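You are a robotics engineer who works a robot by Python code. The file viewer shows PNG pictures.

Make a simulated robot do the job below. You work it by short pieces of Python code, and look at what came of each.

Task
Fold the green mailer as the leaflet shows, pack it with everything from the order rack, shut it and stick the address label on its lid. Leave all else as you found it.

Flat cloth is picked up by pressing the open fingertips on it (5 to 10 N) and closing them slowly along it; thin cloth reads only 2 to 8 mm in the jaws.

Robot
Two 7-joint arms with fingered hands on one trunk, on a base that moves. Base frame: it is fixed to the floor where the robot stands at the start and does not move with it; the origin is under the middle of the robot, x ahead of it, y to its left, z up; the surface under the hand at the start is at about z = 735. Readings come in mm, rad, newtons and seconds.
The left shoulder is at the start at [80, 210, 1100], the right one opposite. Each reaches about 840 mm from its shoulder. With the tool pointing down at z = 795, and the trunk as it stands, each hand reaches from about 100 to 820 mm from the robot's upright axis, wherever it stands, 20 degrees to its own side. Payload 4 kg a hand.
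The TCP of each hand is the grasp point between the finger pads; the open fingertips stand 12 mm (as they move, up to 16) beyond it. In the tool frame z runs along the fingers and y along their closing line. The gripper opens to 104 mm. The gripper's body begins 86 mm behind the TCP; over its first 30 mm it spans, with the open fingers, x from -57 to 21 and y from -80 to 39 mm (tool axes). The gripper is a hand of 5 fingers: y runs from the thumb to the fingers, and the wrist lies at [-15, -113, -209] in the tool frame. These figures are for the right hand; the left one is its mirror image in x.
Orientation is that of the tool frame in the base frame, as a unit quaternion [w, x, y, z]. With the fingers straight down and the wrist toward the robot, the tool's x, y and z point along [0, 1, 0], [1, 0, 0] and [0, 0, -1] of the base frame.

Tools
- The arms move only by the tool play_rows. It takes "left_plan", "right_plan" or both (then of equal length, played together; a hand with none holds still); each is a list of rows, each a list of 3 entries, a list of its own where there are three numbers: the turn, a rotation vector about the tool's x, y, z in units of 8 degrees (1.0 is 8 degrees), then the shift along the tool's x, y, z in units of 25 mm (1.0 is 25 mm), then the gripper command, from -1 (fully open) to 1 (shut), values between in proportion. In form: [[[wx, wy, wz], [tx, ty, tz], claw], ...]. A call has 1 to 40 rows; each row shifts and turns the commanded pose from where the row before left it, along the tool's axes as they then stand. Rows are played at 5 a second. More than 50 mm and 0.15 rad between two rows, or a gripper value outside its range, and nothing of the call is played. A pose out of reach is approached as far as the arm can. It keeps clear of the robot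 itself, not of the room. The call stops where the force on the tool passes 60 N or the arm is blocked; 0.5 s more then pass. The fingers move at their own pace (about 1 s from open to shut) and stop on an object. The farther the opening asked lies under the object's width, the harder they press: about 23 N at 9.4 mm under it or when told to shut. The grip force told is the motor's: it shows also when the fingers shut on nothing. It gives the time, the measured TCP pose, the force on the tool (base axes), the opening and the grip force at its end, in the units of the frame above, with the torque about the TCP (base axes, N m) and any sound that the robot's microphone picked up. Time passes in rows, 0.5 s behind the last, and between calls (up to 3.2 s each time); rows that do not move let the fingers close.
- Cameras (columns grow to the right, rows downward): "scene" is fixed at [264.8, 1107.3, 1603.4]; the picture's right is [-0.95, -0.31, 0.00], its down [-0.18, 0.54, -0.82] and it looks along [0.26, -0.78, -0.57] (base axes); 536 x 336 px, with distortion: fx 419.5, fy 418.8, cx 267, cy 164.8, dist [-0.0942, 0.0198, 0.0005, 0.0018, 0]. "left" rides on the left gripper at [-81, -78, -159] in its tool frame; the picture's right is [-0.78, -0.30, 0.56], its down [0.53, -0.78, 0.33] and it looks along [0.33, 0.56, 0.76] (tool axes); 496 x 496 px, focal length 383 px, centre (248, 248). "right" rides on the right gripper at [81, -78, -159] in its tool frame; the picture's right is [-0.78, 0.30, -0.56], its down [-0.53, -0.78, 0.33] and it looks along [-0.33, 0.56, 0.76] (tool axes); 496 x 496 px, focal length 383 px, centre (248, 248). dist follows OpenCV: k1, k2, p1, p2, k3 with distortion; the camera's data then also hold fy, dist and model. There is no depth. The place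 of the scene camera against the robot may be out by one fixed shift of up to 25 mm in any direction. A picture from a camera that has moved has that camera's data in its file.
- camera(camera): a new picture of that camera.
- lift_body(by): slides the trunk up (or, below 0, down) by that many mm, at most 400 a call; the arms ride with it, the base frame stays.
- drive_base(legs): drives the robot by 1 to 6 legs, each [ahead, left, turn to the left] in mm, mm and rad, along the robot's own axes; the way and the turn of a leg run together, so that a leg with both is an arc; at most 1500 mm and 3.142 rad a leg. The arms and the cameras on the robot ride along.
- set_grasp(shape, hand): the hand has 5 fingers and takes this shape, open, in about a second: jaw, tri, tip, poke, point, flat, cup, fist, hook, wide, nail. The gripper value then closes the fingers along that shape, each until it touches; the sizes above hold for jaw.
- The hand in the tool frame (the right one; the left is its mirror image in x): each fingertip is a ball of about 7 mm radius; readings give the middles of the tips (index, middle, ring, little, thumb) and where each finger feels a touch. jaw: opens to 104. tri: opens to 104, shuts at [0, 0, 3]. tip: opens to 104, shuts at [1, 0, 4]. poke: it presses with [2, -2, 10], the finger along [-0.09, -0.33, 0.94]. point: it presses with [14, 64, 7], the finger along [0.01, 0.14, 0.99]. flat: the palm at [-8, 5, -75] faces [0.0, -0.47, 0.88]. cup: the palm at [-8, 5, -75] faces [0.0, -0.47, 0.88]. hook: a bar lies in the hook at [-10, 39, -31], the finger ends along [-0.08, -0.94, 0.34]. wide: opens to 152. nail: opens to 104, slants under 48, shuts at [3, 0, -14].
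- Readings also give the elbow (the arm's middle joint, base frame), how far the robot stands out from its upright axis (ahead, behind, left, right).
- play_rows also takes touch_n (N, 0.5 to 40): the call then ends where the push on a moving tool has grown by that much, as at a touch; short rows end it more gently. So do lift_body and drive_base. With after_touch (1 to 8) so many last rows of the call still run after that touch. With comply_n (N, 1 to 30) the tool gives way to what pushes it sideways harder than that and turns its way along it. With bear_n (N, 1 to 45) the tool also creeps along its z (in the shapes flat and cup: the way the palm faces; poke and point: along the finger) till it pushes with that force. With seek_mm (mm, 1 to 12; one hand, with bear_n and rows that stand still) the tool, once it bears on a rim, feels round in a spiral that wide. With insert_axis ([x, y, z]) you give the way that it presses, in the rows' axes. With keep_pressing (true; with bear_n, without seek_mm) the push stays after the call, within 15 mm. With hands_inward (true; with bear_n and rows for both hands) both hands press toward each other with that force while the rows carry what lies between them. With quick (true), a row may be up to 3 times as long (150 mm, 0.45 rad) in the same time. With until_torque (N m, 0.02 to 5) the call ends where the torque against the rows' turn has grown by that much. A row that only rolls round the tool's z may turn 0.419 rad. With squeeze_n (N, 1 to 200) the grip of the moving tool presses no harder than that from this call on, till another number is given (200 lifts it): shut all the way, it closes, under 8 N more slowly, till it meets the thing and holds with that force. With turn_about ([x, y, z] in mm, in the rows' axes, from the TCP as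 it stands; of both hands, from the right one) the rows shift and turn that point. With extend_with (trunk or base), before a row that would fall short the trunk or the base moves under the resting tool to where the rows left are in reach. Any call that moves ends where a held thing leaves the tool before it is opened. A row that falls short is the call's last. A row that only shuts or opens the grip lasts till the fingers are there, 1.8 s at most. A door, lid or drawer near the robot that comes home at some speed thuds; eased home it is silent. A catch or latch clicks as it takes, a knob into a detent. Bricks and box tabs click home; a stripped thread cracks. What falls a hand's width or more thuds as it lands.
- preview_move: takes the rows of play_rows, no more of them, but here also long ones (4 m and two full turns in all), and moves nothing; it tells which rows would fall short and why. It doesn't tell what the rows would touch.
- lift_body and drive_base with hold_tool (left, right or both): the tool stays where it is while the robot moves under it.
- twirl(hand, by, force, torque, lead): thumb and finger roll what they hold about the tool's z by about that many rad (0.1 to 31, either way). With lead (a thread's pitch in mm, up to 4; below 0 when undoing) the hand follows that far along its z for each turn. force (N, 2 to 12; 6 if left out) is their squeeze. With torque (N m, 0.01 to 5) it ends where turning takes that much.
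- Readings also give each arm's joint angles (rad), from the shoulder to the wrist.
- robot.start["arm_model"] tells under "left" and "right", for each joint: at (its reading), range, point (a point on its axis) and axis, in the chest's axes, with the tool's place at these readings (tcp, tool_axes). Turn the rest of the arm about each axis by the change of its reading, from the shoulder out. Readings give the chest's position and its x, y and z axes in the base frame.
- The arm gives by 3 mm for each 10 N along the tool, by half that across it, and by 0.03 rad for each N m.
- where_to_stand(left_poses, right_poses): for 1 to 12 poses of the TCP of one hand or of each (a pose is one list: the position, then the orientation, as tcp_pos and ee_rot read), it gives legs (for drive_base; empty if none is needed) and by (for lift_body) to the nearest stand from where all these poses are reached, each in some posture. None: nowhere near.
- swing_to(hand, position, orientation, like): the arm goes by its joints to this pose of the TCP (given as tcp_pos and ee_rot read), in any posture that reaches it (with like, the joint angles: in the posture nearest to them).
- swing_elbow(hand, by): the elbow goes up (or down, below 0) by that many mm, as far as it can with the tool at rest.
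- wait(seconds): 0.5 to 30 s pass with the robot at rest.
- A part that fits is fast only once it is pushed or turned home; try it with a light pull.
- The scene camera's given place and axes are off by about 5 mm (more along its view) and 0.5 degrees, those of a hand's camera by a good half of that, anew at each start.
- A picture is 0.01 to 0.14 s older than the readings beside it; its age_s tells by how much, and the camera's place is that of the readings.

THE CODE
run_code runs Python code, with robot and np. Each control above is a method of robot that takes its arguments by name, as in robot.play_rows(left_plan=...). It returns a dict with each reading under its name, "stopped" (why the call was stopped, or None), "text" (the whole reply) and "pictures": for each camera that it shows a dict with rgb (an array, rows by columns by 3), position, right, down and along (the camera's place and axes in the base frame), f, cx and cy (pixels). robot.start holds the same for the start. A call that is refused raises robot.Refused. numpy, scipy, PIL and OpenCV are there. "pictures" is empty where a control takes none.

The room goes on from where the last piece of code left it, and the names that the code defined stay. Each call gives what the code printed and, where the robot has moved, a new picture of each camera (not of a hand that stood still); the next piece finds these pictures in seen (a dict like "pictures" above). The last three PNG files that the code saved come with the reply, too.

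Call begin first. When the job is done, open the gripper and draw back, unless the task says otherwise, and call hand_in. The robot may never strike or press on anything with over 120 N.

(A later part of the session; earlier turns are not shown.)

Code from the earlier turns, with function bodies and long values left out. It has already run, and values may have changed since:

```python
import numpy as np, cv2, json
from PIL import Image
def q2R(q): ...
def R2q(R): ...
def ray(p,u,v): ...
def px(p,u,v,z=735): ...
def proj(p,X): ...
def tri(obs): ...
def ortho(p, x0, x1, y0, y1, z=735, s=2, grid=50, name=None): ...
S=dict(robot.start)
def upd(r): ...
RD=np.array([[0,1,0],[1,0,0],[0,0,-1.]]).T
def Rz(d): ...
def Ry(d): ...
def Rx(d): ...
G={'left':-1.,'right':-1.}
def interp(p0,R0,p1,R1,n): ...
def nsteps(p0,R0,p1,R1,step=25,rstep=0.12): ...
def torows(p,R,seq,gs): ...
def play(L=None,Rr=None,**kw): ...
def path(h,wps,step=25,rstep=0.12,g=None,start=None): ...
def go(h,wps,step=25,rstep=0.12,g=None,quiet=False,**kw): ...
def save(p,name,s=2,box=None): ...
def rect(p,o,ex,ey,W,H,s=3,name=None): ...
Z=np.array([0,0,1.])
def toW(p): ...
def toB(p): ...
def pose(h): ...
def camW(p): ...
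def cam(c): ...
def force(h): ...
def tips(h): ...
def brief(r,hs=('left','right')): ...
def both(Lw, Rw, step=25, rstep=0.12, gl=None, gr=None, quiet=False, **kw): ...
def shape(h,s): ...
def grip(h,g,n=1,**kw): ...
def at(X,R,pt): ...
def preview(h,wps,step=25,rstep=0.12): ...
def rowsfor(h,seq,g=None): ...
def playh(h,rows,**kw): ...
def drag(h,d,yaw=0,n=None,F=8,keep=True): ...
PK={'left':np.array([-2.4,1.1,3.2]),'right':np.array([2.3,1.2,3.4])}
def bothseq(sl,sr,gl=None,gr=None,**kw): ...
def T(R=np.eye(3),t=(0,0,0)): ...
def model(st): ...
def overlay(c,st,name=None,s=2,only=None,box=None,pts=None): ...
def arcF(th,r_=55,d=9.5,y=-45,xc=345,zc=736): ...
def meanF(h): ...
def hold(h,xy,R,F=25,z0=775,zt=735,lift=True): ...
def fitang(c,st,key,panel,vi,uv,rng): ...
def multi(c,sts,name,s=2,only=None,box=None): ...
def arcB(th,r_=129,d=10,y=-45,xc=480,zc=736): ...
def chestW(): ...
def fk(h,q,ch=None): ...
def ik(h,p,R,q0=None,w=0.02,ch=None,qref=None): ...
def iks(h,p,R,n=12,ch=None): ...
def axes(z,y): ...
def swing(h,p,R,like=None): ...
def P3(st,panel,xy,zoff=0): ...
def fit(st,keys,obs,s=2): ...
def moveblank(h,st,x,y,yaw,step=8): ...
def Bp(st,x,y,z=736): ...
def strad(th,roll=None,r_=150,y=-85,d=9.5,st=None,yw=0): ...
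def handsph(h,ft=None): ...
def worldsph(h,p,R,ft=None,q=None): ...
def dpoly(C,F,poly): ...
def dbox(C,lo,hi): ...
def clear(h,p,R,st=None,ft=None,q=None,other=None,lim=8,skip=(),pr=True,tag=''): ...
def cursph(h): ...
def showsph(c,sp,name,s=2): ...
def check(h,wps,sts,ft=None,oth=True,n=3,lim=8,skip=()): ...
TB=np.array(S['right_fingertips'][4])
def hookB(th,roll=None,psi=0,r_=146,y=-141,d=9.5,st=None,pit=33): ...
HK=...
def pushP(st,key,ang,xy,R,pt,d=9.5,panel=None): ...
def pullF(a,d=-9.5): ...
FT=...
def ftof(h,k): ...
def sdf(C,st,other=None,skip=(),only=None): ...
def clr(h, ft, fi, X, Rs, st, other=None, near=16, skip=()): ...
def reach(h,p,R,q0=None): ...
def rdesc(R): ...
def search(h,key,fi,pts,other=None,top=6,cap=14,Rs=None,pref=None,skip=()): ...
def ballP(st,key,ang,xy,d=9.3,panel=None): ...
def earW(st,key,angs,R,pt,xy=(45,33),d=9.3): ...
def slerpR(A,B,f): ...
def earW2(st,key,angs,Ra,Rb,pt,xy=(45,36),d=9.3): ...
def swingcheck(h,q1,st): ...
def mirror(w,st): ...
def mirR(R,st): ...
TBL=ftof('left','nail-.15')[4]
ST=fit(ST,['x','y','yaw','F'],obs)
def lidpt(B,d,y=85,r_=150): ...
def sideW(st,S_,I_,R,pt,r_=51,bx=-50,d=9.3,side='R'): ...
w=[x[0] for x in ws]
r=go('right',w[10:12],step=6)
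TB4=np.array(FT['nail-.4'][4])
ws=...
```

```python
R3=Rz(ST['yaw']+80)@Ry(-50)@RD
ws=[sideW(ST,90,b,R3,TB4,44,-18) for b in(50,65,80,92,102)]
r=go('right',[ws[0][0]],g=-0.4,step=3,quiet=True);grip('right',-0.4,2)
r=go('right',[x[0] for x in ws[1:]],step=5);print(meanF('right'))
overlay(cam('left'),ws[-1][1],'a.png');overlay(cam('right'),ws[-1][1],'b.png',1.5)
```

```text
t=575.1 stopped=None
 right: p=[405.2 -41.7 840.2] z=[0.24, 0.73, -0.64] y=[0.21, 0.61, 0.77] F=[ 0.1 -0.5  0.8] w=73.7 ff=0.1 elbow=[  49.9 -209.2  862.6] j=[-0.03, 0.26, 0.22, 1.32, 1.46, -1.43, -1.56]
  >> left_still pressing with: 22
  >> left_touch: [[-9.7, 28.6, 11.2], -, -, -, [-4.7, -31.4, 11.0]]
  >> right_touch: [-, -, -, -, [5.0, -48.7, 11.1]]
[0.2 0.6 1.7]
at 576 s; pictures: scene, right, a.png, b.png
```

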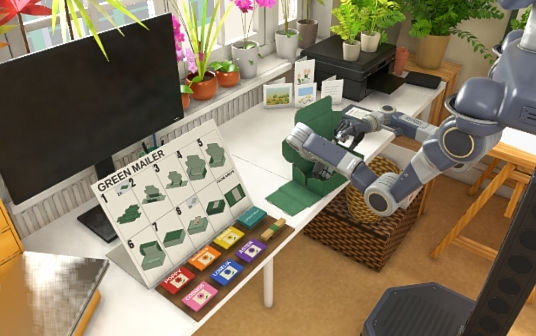

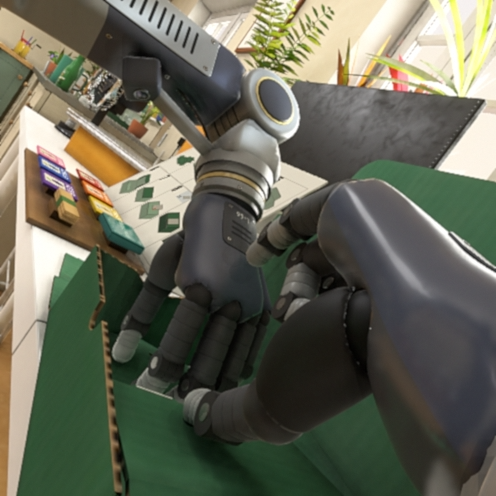

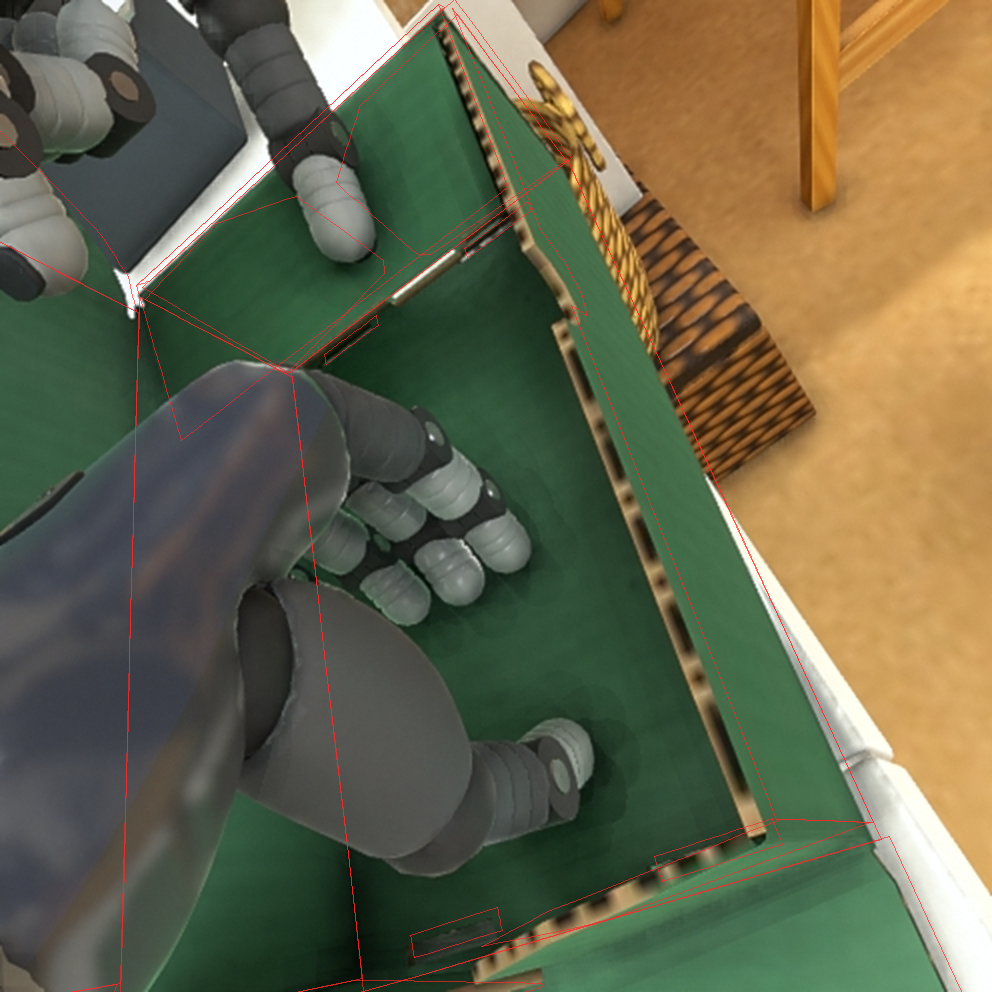

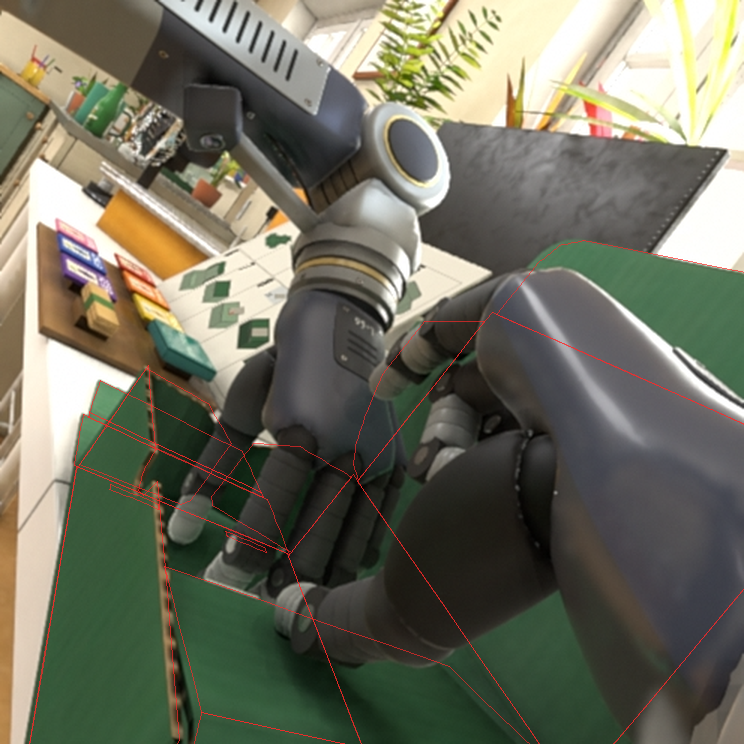

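```python
w=[sideW(ST,a,b,R3,TB4,44,-18)[0] for a,b in((90,85),(88,70),(80,60),(70,50),(58,42),(50,35))]
r=go('right',w,step=8,quiet=True)
p,R=pose('right');r=go('right',[(p+[-5,-25,20],R),([340,-190,880],Rz(65)@Ry(-30)@RD)],step=15)
cl,cr=cam('left'),cam('right');s_=dict(ST,SR=57,IR=55)
overlay(cl,s_,'a.png');overlay(cr,s_,'b.png')
```

```text
t=581.9 stopped=None
 right: p=[ 338.9 -190.1  880.5] z=[0.22, 0.45, -0.87] y=[0.37, 0.78, 0.5] F=[ 0.2  0.4 -0.1] w=71.7 ff=0.1 elbow=[  47.6 -228.8  865.2] j=[0.29, 0.26, 0.29, 1.74, 1.17, -1.86, -1.24]
  >> left_still pressing with: 22
  >> left_touch: [[-9.9, 28.6, 10.9], -, -, -, [-4.6, -32.0, 11.5]]
at 582 s; pictures: scene, right, a.png, b.png
```

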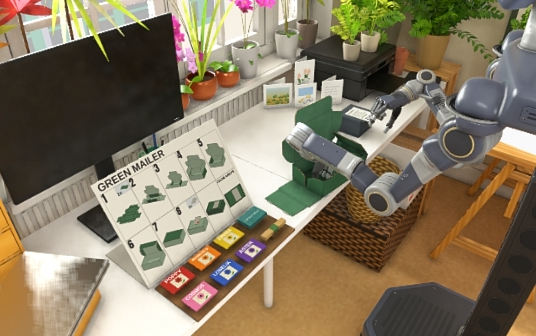

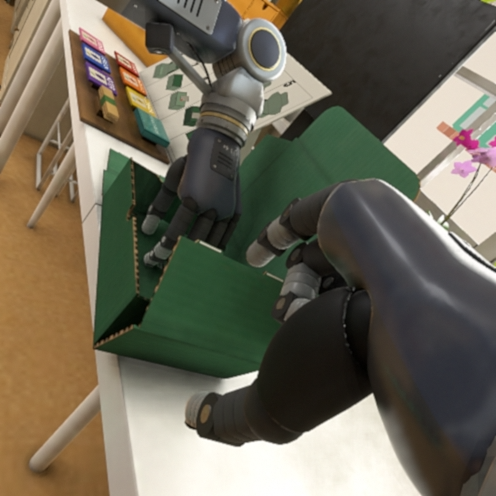

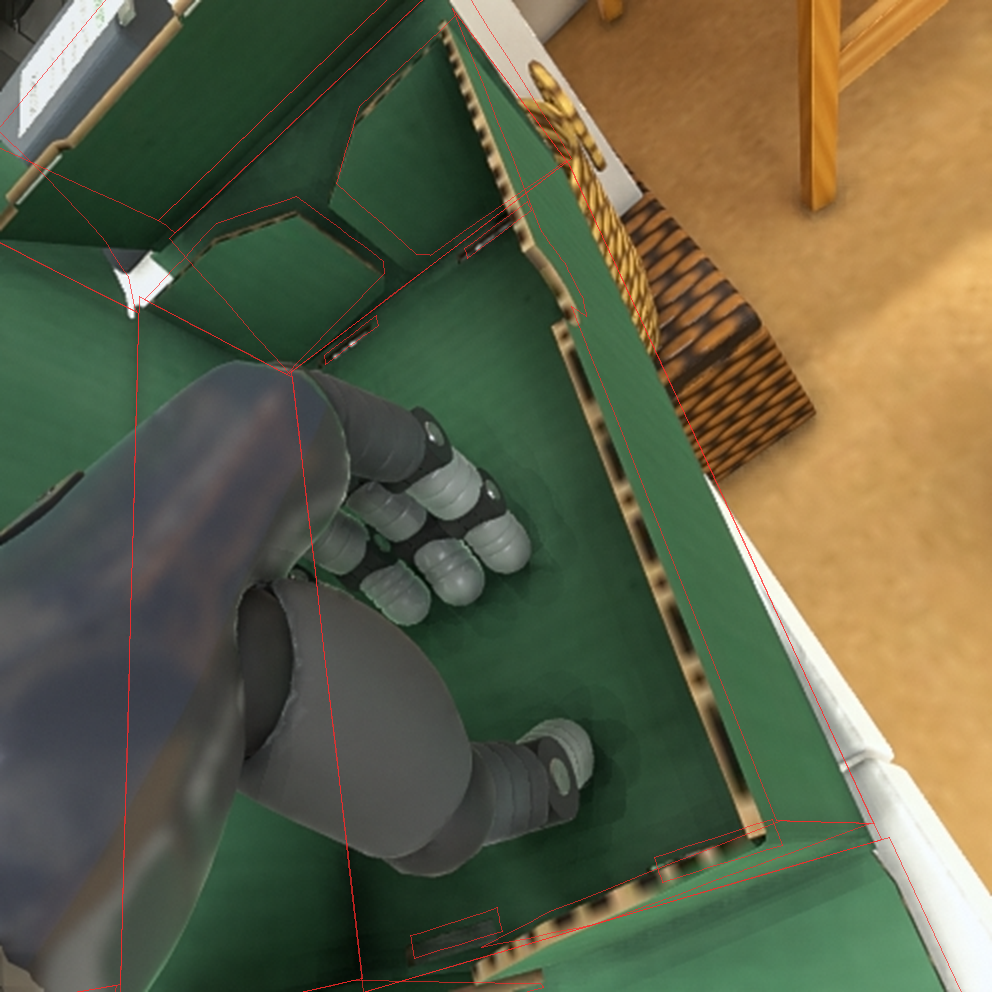

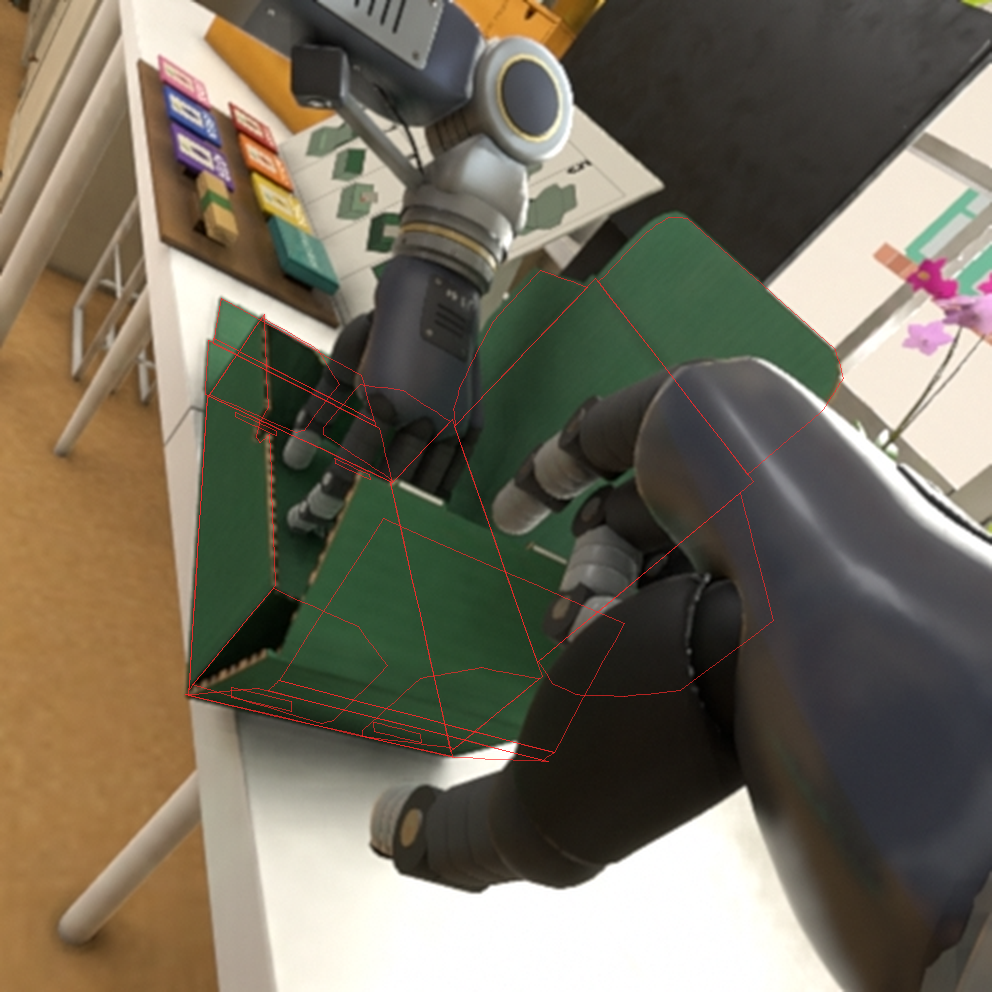

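```python
obs=[(cr,'SR',(65,-68.5),(268,650)),(cr,'IR',(63,-61),(358,474))]
ST=fit(dict(ST,SR=60,IR=60),['SR','IR'],obs)
def jawft(h,g):
    f=(1-g)/2;a=np.array(FT['jaw1'],float);b=np.array(FT['jaw-1'],float);o=a+(b-a)*f;o[:3,2]+=1.0*np.sin(np.pi*f)
    if h=='left':o[:,0]*=-1
    return o
def pinchW(h,st,S_,I_,zt,r_=42,bx=-12,dt=9.3,df=9.3):
    side='R' if h=='right' else 'L';s_=dict(st,**{'S'+side:S_,'I'+side:I_});F=model(s_)[0];ly=bx if side=='R' else -bx
    t=(F['S'+side]@np.array([zt,ly,-dt,1.]))[:3];f=(F['I'+side]@np.array([r_,ly,-df,1.]))[:3]
    y=f-t;D=np.linalg.norm(y);y/=D;ex=F['base'][:3,0];x=-ex if h=='right' else ex;z=np.cross(x,y);R=np.stack([x,y,z],1)
    g=float(np.clip(1-(D-15)/52,-1,1));return ((t+f)/2-3.5*z,R,g),s_
shape('right','jaw');grip('right',-0.7,2)
S0,I0=ST['SR'],ST['IR']
seq=[(S0,I0,48,42,30,30),(S0,I0,48,42,11,14),(78,I0,47,42,9.3,11),(90,I0+4,46,42,9.3,9.3),(90,85,45,42,9.3,9.3),(90,105,40,42,9.3,9.3),(90,125,35,42,9.3,9.3),(90,145,30,42,9.3,9.3),(90,160,26,42,9.3,9.3),(90,172,24,42,9.3,9.3),(90,180,23,42,9.3,9.3)]
ws=[pinchW('right',ST,a,b,zt,r_,-12,dt,df) for a,b,zt,r_,dt,df in seq]
oth=cursph('left');q=S['right_joint angles']
for (p,R,g),s_ in ws:
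    k=ik('right',p,R,q);q=k[0];clear('right',p,R,s_,jawft('right',g),q,oth,tag=f'{p} g={g:.2f} pitch={np.degrees(np.arcsin(R[2,1])):.0f} err={k[1]:.0f} mar={k[4]:.2f}')
preview('right',[x[0] for x in ws])
```

```text
{'SR': 67.9, 'IR': 66.6} res [-0.5, 0.9, -0.0, -1.2]
[ 390.7 -150.8  812.8] g=-0.45 pitch=70 err=0 mar=0.17 table/wrist:-3 table/forearm:-2
[ 392.9 -136.4  810.8] g=-0.08 pitch=70 err=0 mar=0.20 table/wrist:-4 table/forearm:-2 label/wrist:6 SR/thumb3:3 IR/middle3:3 IR/index3:4 IR/ring3:7
[ 395.2 -121.4  811.5] g=-0.04 pitch=59 err=0 mar=0.38 label/wrist:4 label/forearm:6 SR/thumb3:1 IR/middle3:0 IR/index3:1 IR/ring3:4
[ 397.8 -104.4  808.3] g=-0.04 pitch=44 err=0 mar=0.58 FR/thumb3:0 SR/thumb3:1 IR/middle3:-1 IR/index3:-1 IR/ring3:3
[ 398.3 -101.4  802.9] g=0.00 pitch=35 err=0 mar=0.66 FR/thumb3:0 SR/thumb3:1 IR/middle3:-1 IR/index3:-1 IR/ring3:3
[398.5 -99.5 792.9] g=0.06 pitch=25 err=0 mar=0.73 FR/thumb3:0 SR/thumb3:1 IR/middle3:-1 IR/index3:-1 IR/ring3:2
[ 398.4 -100.3  782.7] g=0.18 pitch=17 err=0 mar=0.78 FR/thumb3:0 SR/thumb3:1 IR/index3:-1 IR/middle3:-1 IR/ring3:2
[ 397.9 -103.6  773.5] g=0.36 pitch=10 err=0 mar=0.81 FR/thumb3:0 SR/thumb3:1 IR/index3:-1 IR/middle3:-1 IR/ring3:2
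[ 397.3 -107.6  767.4] g=0.53 pitch=6 err=0 mar=0.81 FR/thumb3:0 SR/thumb3:1 IR/index3:-1 IR/middle3:-1 IR/ring3:1
[ 396.7 -111.3  764.1] g=0.69 pitch=2 err=0 mar=0.81 FR/thumb3:0 SR/thumb3:1 IR/index3:-1 IR/middle3:0 IR/ring3:1
[ 396.3 -114.   762.5] g=0.80 pitch=0 err=0 mar=0.81 FR/thumb3:0 FR/index3:7 SR/thumb3:0 SR/index3:7 SR/middle3:7 bR/little2:8 IR/index3:0 IR/middle3:0 IR/ring3:1
every row is in reach
at 584 s; pictures: scene, right
```

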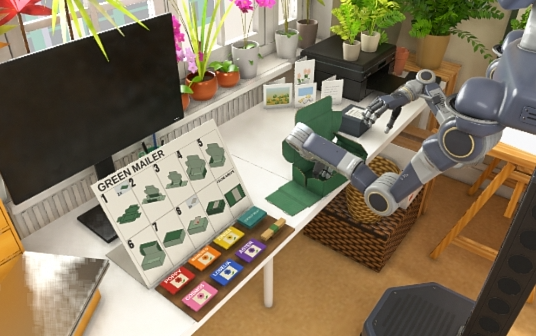

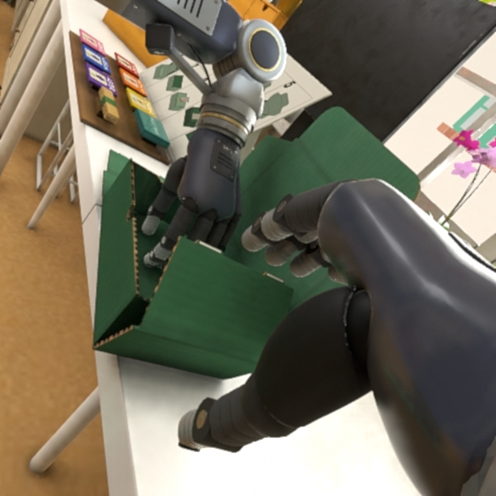

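```python
def thumbW(h,st,S_,I_,zt,pit,g,bx=-12,dt=9.3):
    side='R' if h=='right' else 'L';s_=dict(st,**{'S'+side:S_,'I'+side:I_});F=model(s_)[0];ly=bx if side=='R' else -bx
    t=(F['S'+side]@np.array([zt,ly,-dt,1.]))[:3];ex=F['base'][:3,0];inw=F['base'][:3,1]*(1 if side=='R' else -1)
    y=inw*np.cos(np.radians(pit))+Z*np.sin(np.radians(pit));x=-ex if h=='right' else ex;R=np.stack([x,y,np.cross(x,y)],1)
    return (t+y*(15+(1-g)*52)/2-3.5*R[:,2],R,g),s_
def gpath(h,wps,step=6,rstep=0.06):
    p,R=pose(h);p0,R0=p,R;g=G[h];seq=[];gs=[];gq=g
    for p1,R1,g1 in wps:
        n=max(nsteps(p,R,p1,R1,step,rstep),int(abs(g1-g)/0.13));seq+=interp(p,R,p1,R1,n)
        for i in range(1,n+1):
            gi=g+(g1-g)*i/n
            if abs(gi-gq)>=0.065:gq=gi
            gs.append(gq)
        p,R,g=p1,R1,g1
    return torows(p0,R0,seq,gs)
def gogrip(h,wps,step=6,rstep=0.06,**kw):
    rows=gpath(h,wps,step,rstep)
    for i in range(0,len(rows),40):
        r=playh(h,rows[i:i+40],**kw)
        if r['stopped']:break
    brief(r,(h,));return r
def chk(h,ws,oth=None):
    oth=oth or cursph('left' if h=='right' else 'right');q=S[h+'_joint angles']
    for (p,R,g),s_ in ws:
        k=ik(h,p,R,q);q=k[0];clear(h,p,R,s_,jawft(h,g),q,oth,tag=f'{p} g={g:.2f} pitch={np.degrees(np.arcsin(R[2,1])):.0f} err={k[1]:.0f} mar={k[4]:.2f}')
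wa=[thumbW('right',ST,S0,I0,75,42,-0.85,dt=40),thumbW('right',ST,S0,I0,48,45,-0.85,dt=20),thumbW('right',ST,S0,I0,47,45,-0.85,dt=10),thumbW('right',ST,80,I0,46,45,-0.7),thumbW('right',ST,90,I0,46,45,-0.45)]
chk('right',wa)
```

```text
[ 391.8 -143.4  830.2] g=-0.85 pitch=42 err=0 mar=0.53 IR/middle3:7 IR/index3:8
[ 395.8 -117.2  814.7] g=-0.85 pitch=45 err=0 mar=0.55 clear
[ 397.3 -107.7  817.6] g=-0.85 pitch=45 err=0 mar=0.56 SR/thumb3:2 bR/thumb3:8
[ 398.4 -100.7  818.7] g=-0.70 pitch=45 err=0 mar=0.58 SR/thumb3:1 IR/index3:6 IR/middle3:7
[398.9 -97.5 816.4] g=-0.45 pitch=45 err=0 mar=0.58 FR/thumb3:0 SR/thumb3:1 IR/middle3:5 IR/index3:6
at 584 s; pictures: none, as the robot has not moved
```

```python
grip('right',-1,2)
wa=[thumbW('right',ST,S0,I0,85,44,-1,dt=45),thumbW('right',ST,S0,I0,58,47,-1,dt=22),thumbW('right',ST,S0,I0,48,46,-1,dt=11),thumbW('right',ST,80,I0,46,45,-0.75),thumbW('right',ST,90,I0,46,45,-0.45)]
check('right',[x[0][:2] for x in wa[:3]],ST,n=6,lim=10)
r=gogrip('right',[x[0] for x in wa[:1]],step=15,rstep=0.1)
r=gogrip('right',[x[0] for x in wa[1:]],step=6)
overlay(cam('left'),wa[-1][1],'a.png');overlay(cam('right'),wa[-1][1],'b.png',1.5)
```

```text
0 [ 390.8 -150.4  841.7] err 0 mar 0.51 clear
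1 [ 395.2 -121.6  827.4] err 0 mar 0.53 clear
2 [ 397.4 -107.   821.6] err 0 mar 0.56 SR/thumb3:3 bR/thumb3:8 SR/thumb2:9 bR/thumb2:9
t=591.8 stopped=None
 right: p=[ 391.4 -148.7  840.2] z=[0.1, 0.69, -0.72] y=[0.11, 0.71, 0.7] F=[0.9 0.2 0.7] w=96.5 ff=0.1 elbow=[ 103.9 -237.5  885. ] j=[0.24, 0.47, 0.24, 1.14, 1.31, -1.89, -1.59]
  >> left_still pressing with: 22
  >> left_touch: [[-10.1, 28.6, 11.2], -, -, -, [-5.7, -31.0, 11.6]]
t=594.9 stopped=None
 right: p=[398.4 -99.2 817.1] z=[0.11, 0.7, -0.7] y=[0.11, 0.7, 0.71] F=[ 0.5 -1.4 -0.7] w=92.3 ff=5.6 elbow=[  95.  -223.8  879. ] j=[0.14, 0.42, 0.22, 1.11, 1.33, -1.74, -1.64]
  >> left_still pressing with: 22
  >> left_touch: [[-10.4, 28.8, 10.6], -, -, -, [-4.9, -31.7, 10.8]]
  >> right_touch: [-, -, -, -, [-0.1, -42.0, 9.0]]
at 596 s; pictures: scene, right, a.png, b.png
```

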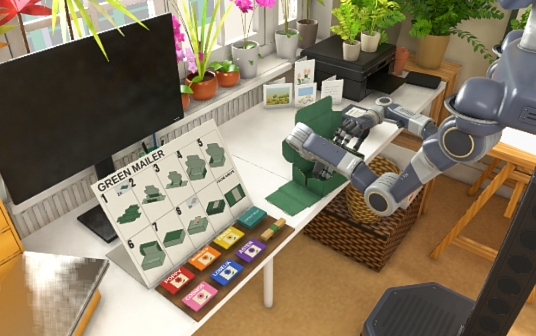

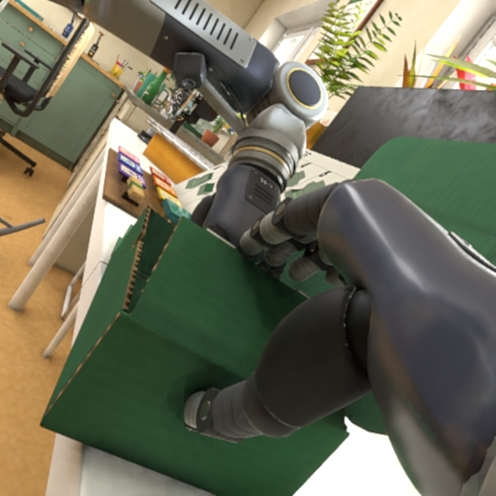

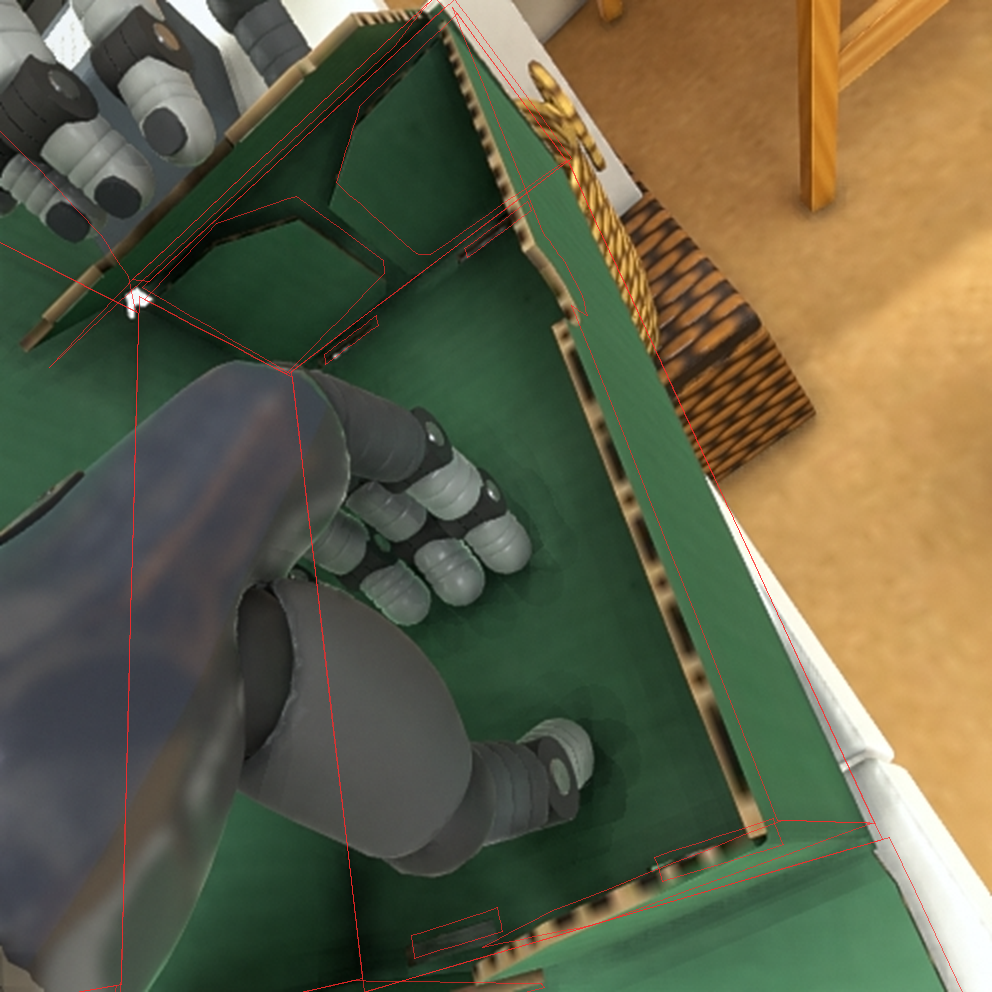

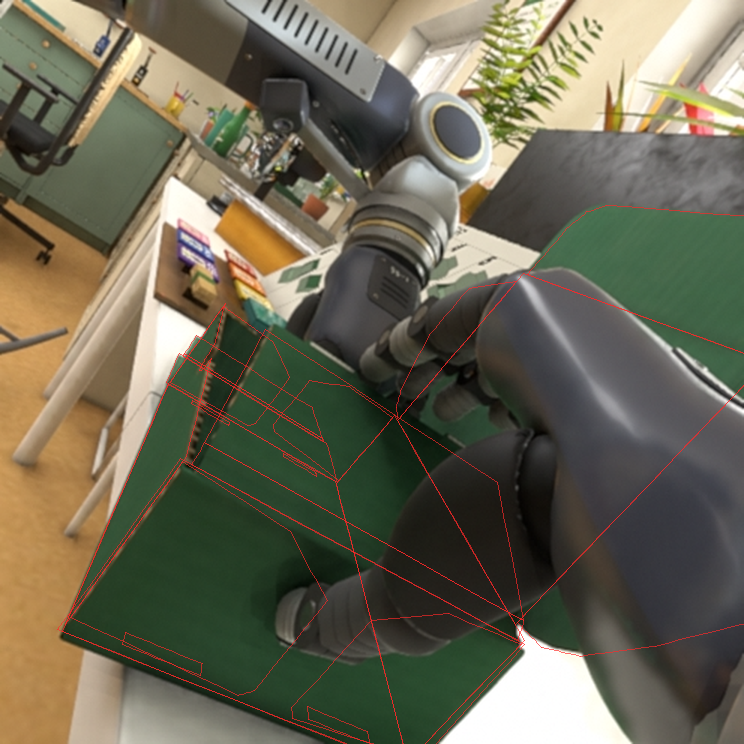

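```python
print(G,S['right_fingertips'],S['right_width'])
for i in range(3):
    r=upd(robot.wait(seconds=1));print(S['right_fingertips'],S['right_width'],S['right_finger_force'],force('right'),r.get('right_touch'))
```

```text
{'left': 0.2, 'right': -0.45} [[6.4, 51.2, 5.5], [-10.7, 53.9, 4.0], [-26.7, 50.6, 0.2], [-42.7, 50.2, -15.8], [0.3, -46.5, 3.7]] 92.3
[[5.7, 44.4, 4.0], [-10.4, 46.0, 3.9], [-27.7, 45.3, 0.5], [-42.7, 46.2, -14.6], [0.0, -47.8, 3.6]] 76.6 0.0 [ 0.1 -1.1  1. ] None
[[6.0, 43.1, 3.7], [-10.6, 45.4, 3.4], [-26.5, 41.4, 0.1], [-42.1, 40.3, -12.2], [0.1, -43.8, 2.9]] 72.7 0.1 [ 0.4 -0.7 -0.7] [None, None, None, None, [0.2, -38.7, 8.5]]
[[6.0, 45.5, 3.7], [-10.6, 45.4, 3.4], [-27.4, 45.8, 0.4], [-42.4, 46.5, -14.6], [0.1, -46.8, 3.4]] 76.5 0.0 [-0.5 -0.4 -0.9] [None, None, None, None, [-0.5, -41.0, 8.1]]
at 599 s; pictures: scene, right
```

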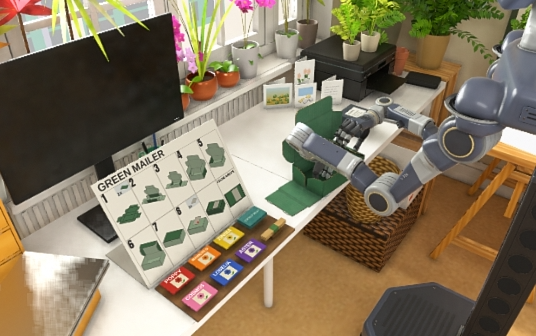

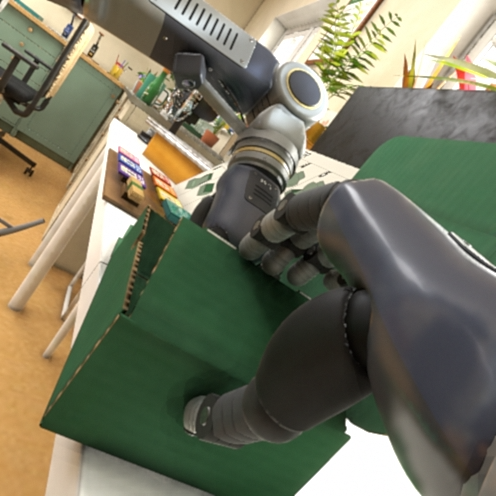

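```python
def settle(h,g,n=4):
    for i in range(n):
        if abs(S[h+'_width']-(1-g)*52)<3.5:break
        upd(robot.wait(seconds=0.6))
def stepgrip(h,w,**kw):
    rows=gpath(h,[w],5,0.05);rows[-1][2]=float(w[2]) if abs(w[2]-G[h])>=0.06 else rows[-1][2]
    r=playh(h,rows,**kw);settle(h,G[h]);x=[l for l in r['text'].split('\n') if any(k in l for k in('sound','click','heard','stopped','reach'))]
    print('g %.2f'%G[h],'w',S[h+'_width'],'ff',S[h+'_finger_force'],'F',force(h),'touch',[int(t is not None) for t in (S.get(h+'_touch') or [])] if r.get(h+'_touch') else None,x);return r
ws=[pinchW('right',ST,90,b,zt,43,-12,9.0,9.3) for b,zt in((68,46),(85,45),(105,40),(125,35))]
for w_,s_ in ws:r=stepgrip('right',w_,squeeze_n=200)
overlay(cam('left'),ws[-1][1],'a.png');overlay(cam('right'),ws[-1][1],'b.png',1.5)
```

```text
g -0.06 w 44.9 ff 0.8 F [-2.1 -2.2  0.4] touch [0, 0, 0, 0, 1] []
g -0.06 w 45.5 ff 0.7 F [ 1.  -3.   1.7] touch [0, 1, 0, 0, 1] []
g 0.05 w 48.9 ff 0.0 F [-0.1 -0.3  1.3] touch [0, 1, 0, 0, 0] []
g 0.17 w 41.1 ff 4.6 F [-0.7 -1.9  3. ] touch [1, 1, 0, 0, 1] []
at 609 s; pictures: scene, right, a.png, b.png
```

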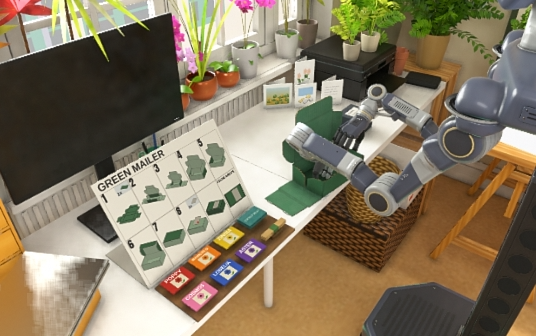

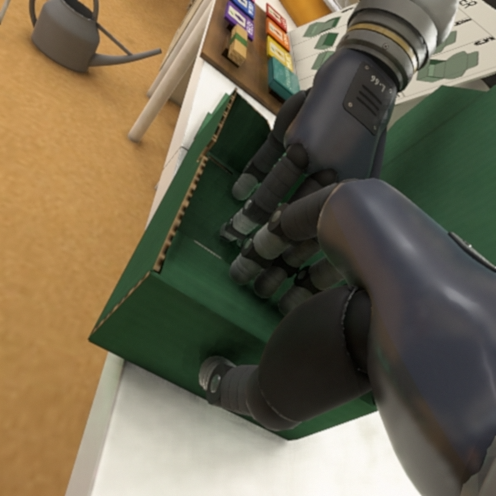

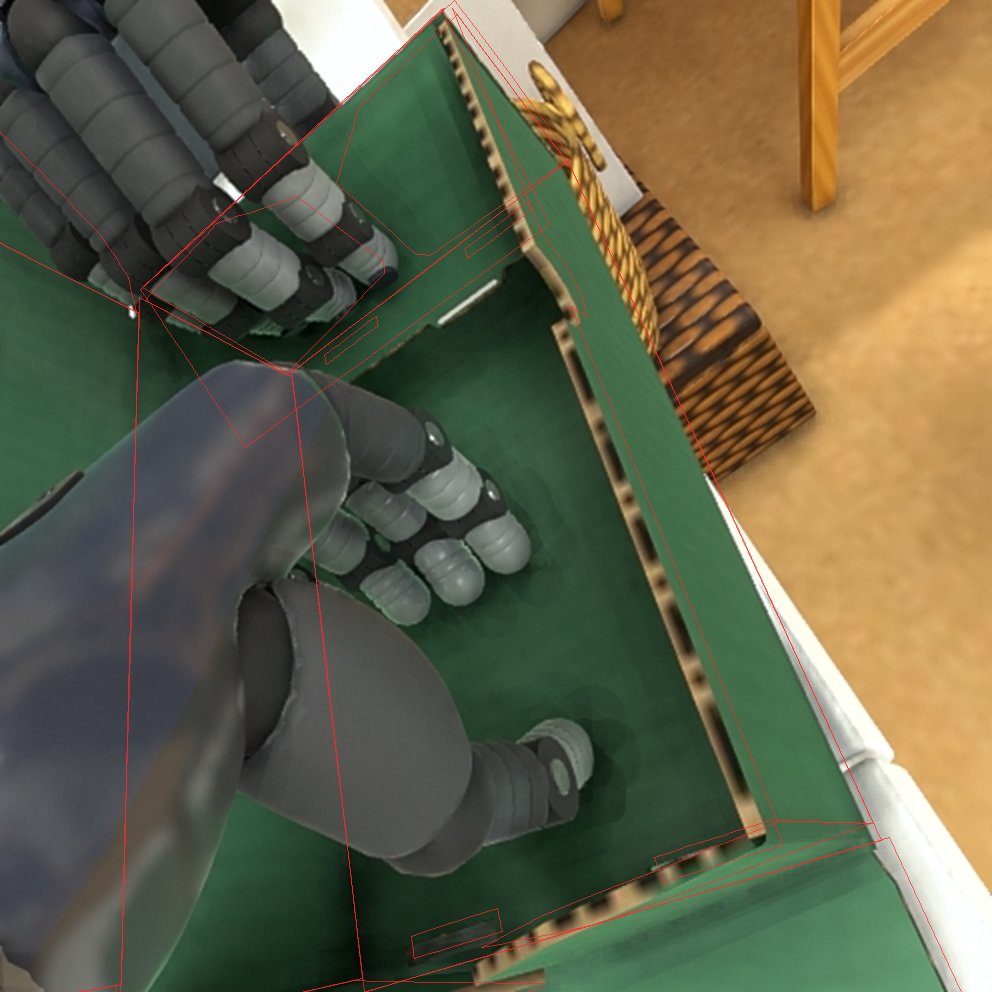

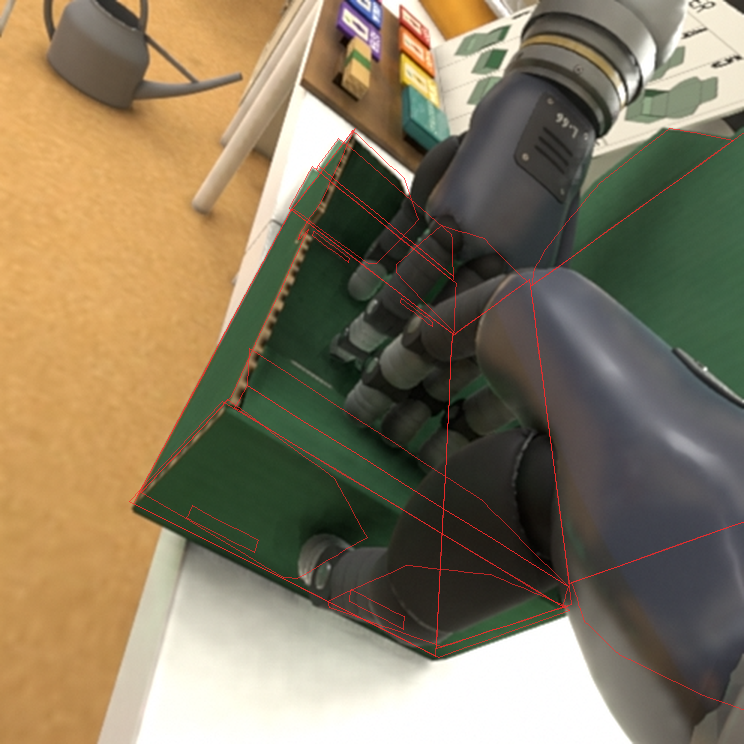

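```python
ws=[pinchW('right',ST,90,b,zt,44,-12,9.0,9.3) for b,zt in((142,30),(156,26),(168,23))]
for w_,s_ in ws:r=stepgrip('right',w_);brief(r,('right',))
overlay(cam('left'),ws[-1][1],'a.png',4,box=(40,0,290,220));overlay(cam('right'),ws[-1][1],'b.png',1.5)
```

```text
g 0.31 w 36.3 ff 6.1 F [ 0.2 -1.7  5. ] touch [1, 0, 1, 0, 1] []
t=610.1 stopped=None
 right: p=[ 397.5 -101.6  775.6] z=[0.02, 0.17, -0.99] y=[0.15, 0.97, 0.17] F=[ 0.2 -1.7  5. ] w=36.3 ff=6.1 elbow=[ 103.6 -225.9  881.7] j=[0.07, 0.45, 0.02, 1.32, 0.81, -1.67, -1.38]
  >> left_still pressing with: 22
  >> left_touch: [[-10.4, 29.0, 11.6], -, -, -, [-3.3, -30.6, 10.7]]
  >> right_touch: [[6.2, 19.1, 6.9], -, [-27.9, 16.6, 2.7], -, [0.5, -18.0, 2.8]]
g 0.47 w 28.0 ff 8.4 F [-1.9 -5.9  4.5] touch [1, 0, 0, 0, 1] []
t=611.0 stopped=None
 right: p=[ 398.6 -108.   766. ] z=[0.01, 0.09, -1.0] y=[0.15, 0.98, 0.09] F=[-1.9 -5.9  4.5] w=28.0 ff=8.4 elbow=[ 103.9 -222.7  880.9] j=[0.07, 0.46, -0.01, 1.32, 0.74, -1.66, -1.36]
  >> left_still pressing with: 22
  >> left_touch: [[-9.7, 29.0, 11.0], -, -, -, [-4.4, -31.7, 11.1]]
  >> right_touch: [[5.4, 12.3, 5.2], -, -, -, [0.2, -11.7, 2.1]]
g 0.63 w 22.5 ff 10.8 F [ 1.2 -3.2  7. ] touch [1, 1, 1, 0, 1] []
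t=611.8 stopped=None
 right: p=[ 396.8 -107.5  765.6] z=[0.02, 0.05, -1.0] y=[0.15, 0.99, 0.05] F=[ 1.2 -3.2  7. ] w=22.5 ff=10.8 elbow=[ 103.3 -222.1  883.7] j=[0.06, 0.46, -0.03, 1.34, 0.71, -1.66, -1.34]
  >> left_still pressing with: 22
  >> left_touch: [[-9.5, 28.6, 11.4], -, -, -, [-3.5, -31.7, 11.1]]
  >> right_touch: [[5.3, 13.4, 3.9], [-10.4, 13.6, 4.2], [-28.2, 12.2, 1.9], -, [-0.4, -11.0, 1.9]]
at 612 s; pictures: scene, right, a.png, b.png
```

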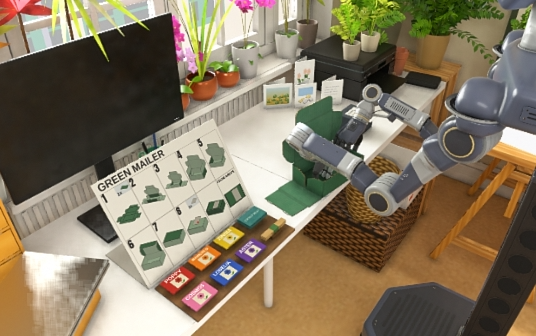

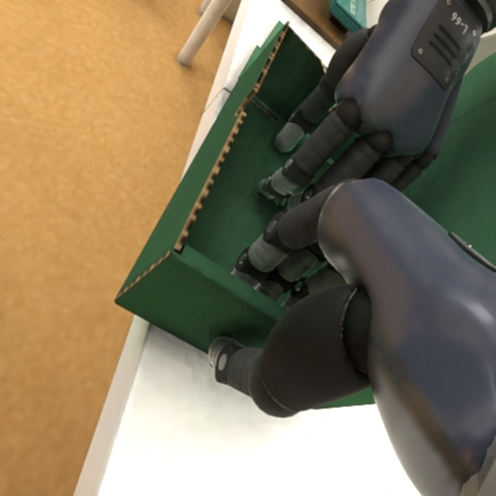

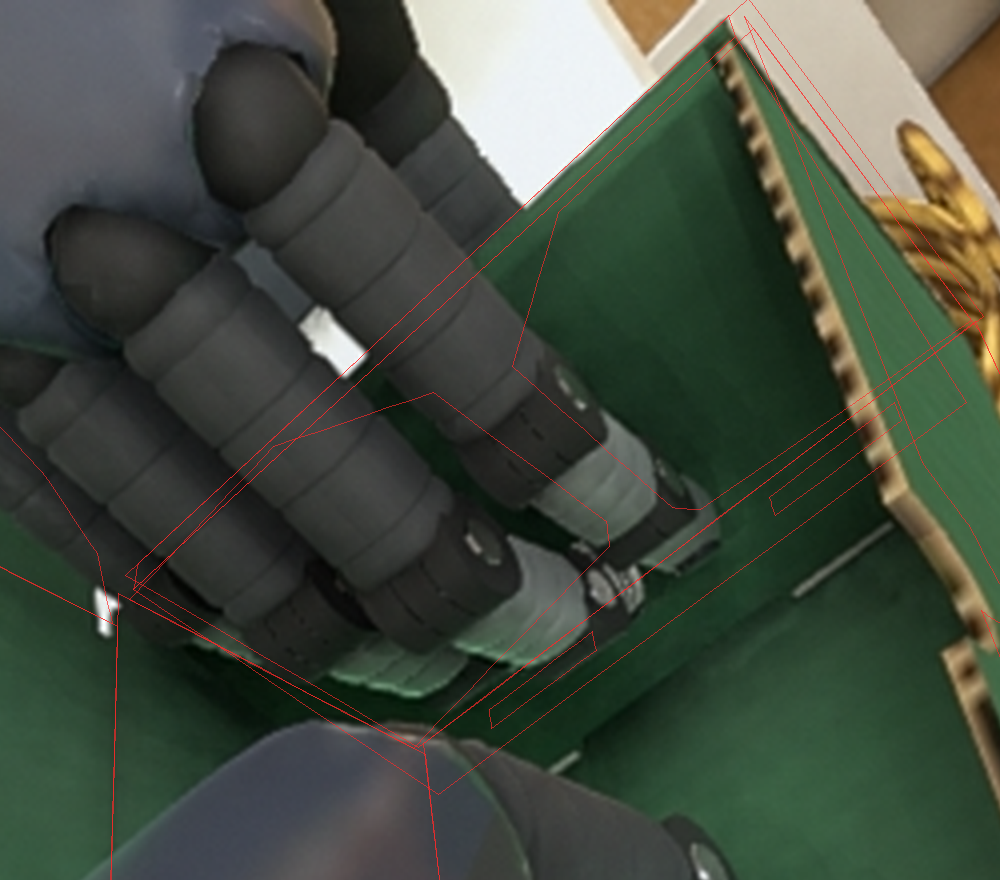

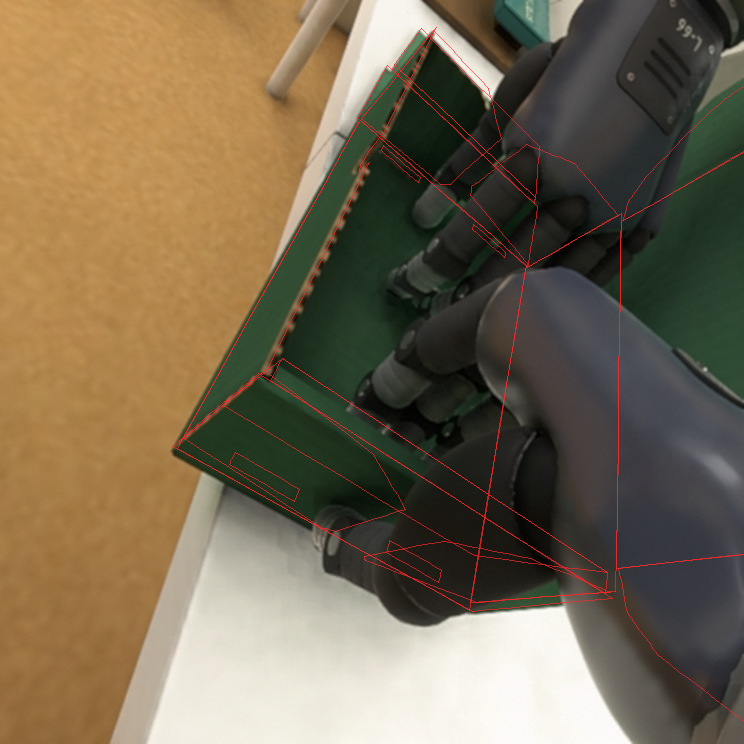

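```python
for b,zt in((174,25),(181,25)):
    w_,s_=pinchW('right',ST,90,b,zt,42,-12,9.0,9.3);r=stepgrip('right',w_);brief(r,('right',))
overlay(cam('left'),dict(ST,SR=90,IR=180),'a.png',4,box=(40,0,290,220))
```

```text
g 0.72 w 20.5 ff 15.4 F [0.2 1.6 8.4] touch [1, 1, 1, 0, 1] []
t=613.3 stopped=None
 right: p=[ 396.9 -109.5  766.1] z=[0.0, -0.01, -1.0] y=[0.15, 0.99, -0.01] F=[0.2 1.6 8.4] w=20.5 ff=15.4 elbow=[ 109.8 -222.9  884.7] j=[0.05, 0.48, -0.05, 1.34, 0.66, -1.68, -1.31]
  >> left_still pressing with: 22
  >> left_touch: [[-10.2, 28.7, 11.1], -, -, -, [-4.1, -31.3, 11.1]]
  >> right_touch: [[5.8, 12.6, 4.8], [-12.0, 13.6, 5.3], [-26.6, 12.7, 0.8], -, [-0.7, -10.3, 2.3]]
g 0.81 w 20.0 ff 22.9 F [ 1.8  9.2 12.7] touch [1, 1, 1, 0, 1] []
t=616.7 stopped=None
 right: p=[ 397.8 -108.8  766.3] z=[-0.01, -0.07, -1.0] y=[0.14, 0.99, -0.07] F=[ 1.8  9.2 12.7] w=20.0 ff=22.9 elbow=[ 114.2 -223.5  885.5] j=[0.04, 0.49, -0.08, 1.34, 0.61, -1.69, -1.28]
  >> left_still pressing with: 22
  >> left_touch: [[-10.1, 29.7, 11.2], -, -, -, [-4.1, -29.2, 11.5]]
  >> right_touch: [[5.7, 13.2, 4.4], [-13.0, 15.0, 9.0], [-28.2, 12.8, 1.3], -, [-0.2, -9.8, 1.6]]
at 619 s; pictures: scene, right, a.png
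```

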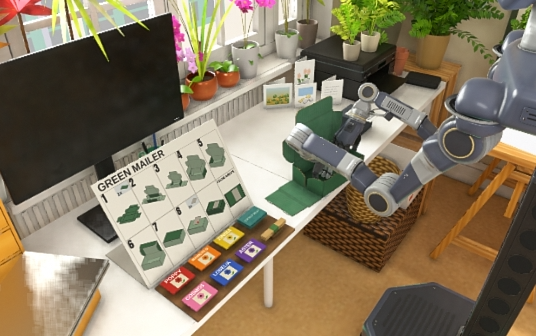

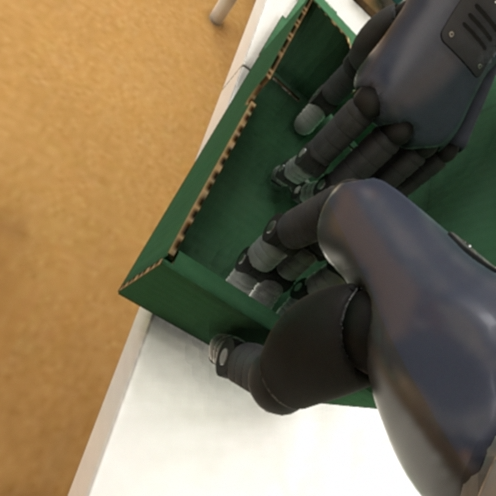

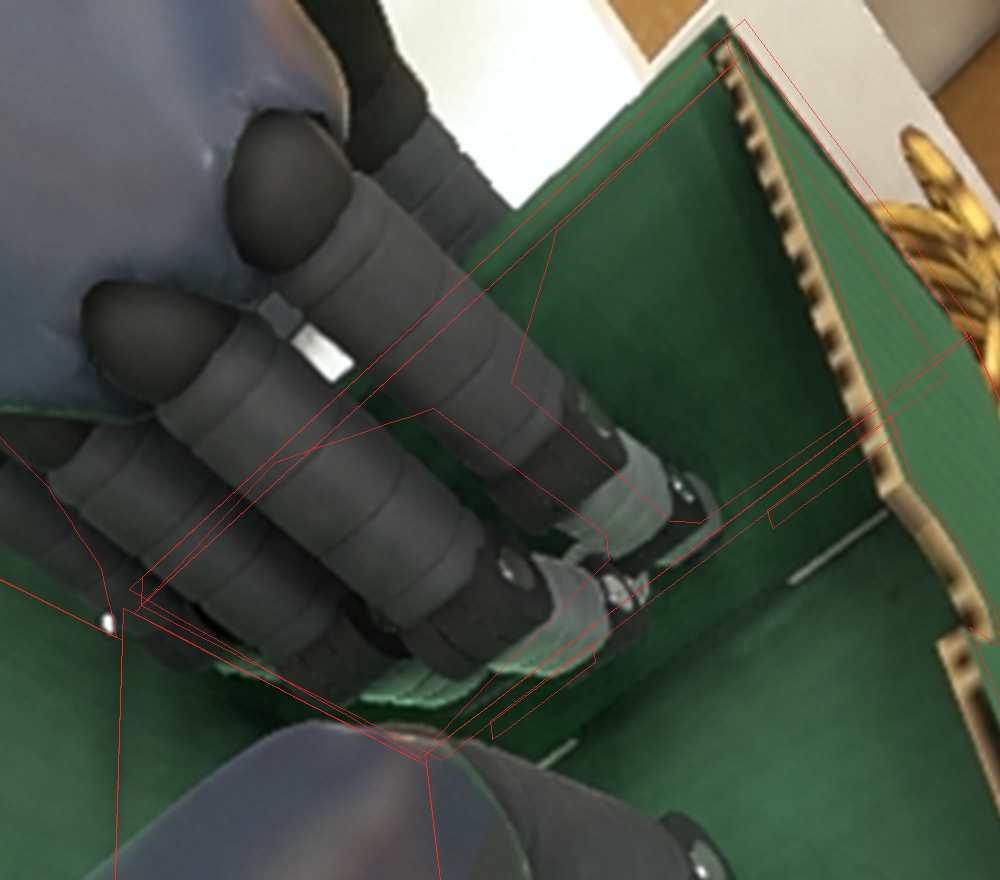

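```python
print(TB,TBL,TB4,PK,HK)
cs={c:cam(c) for c in('scene','left','right')}
st=dict(ST,SR=90,IR=163)
overlay(cs['left'],st,'a.png',s=2,only=['base','SR','IR','bR','slot0-1','slot1-1','F','B'])
save(cs['right'],'b.png') if False else Image.fromarray(cs['right']['rgb']).resize((992,992),Image.LANCZOS).save('b.png')
Image.fromarray(cs['scene']['rgb']).resize((1072,672),Image.LANCZOS).save('c.png')
```

```text
[ -0.1 -38.1  -6.6] [ -0.  -37.5  -6.2] [ -0.8 -44.    1.5] {'left': array([-2.4,  1.1,  3.2]), 'right': array([2.3, 1.2, 3.4])} <function <lambda> at 0x7f74f1e887c0>
at 619 s; pictures: a.png, b.png, c.png
```

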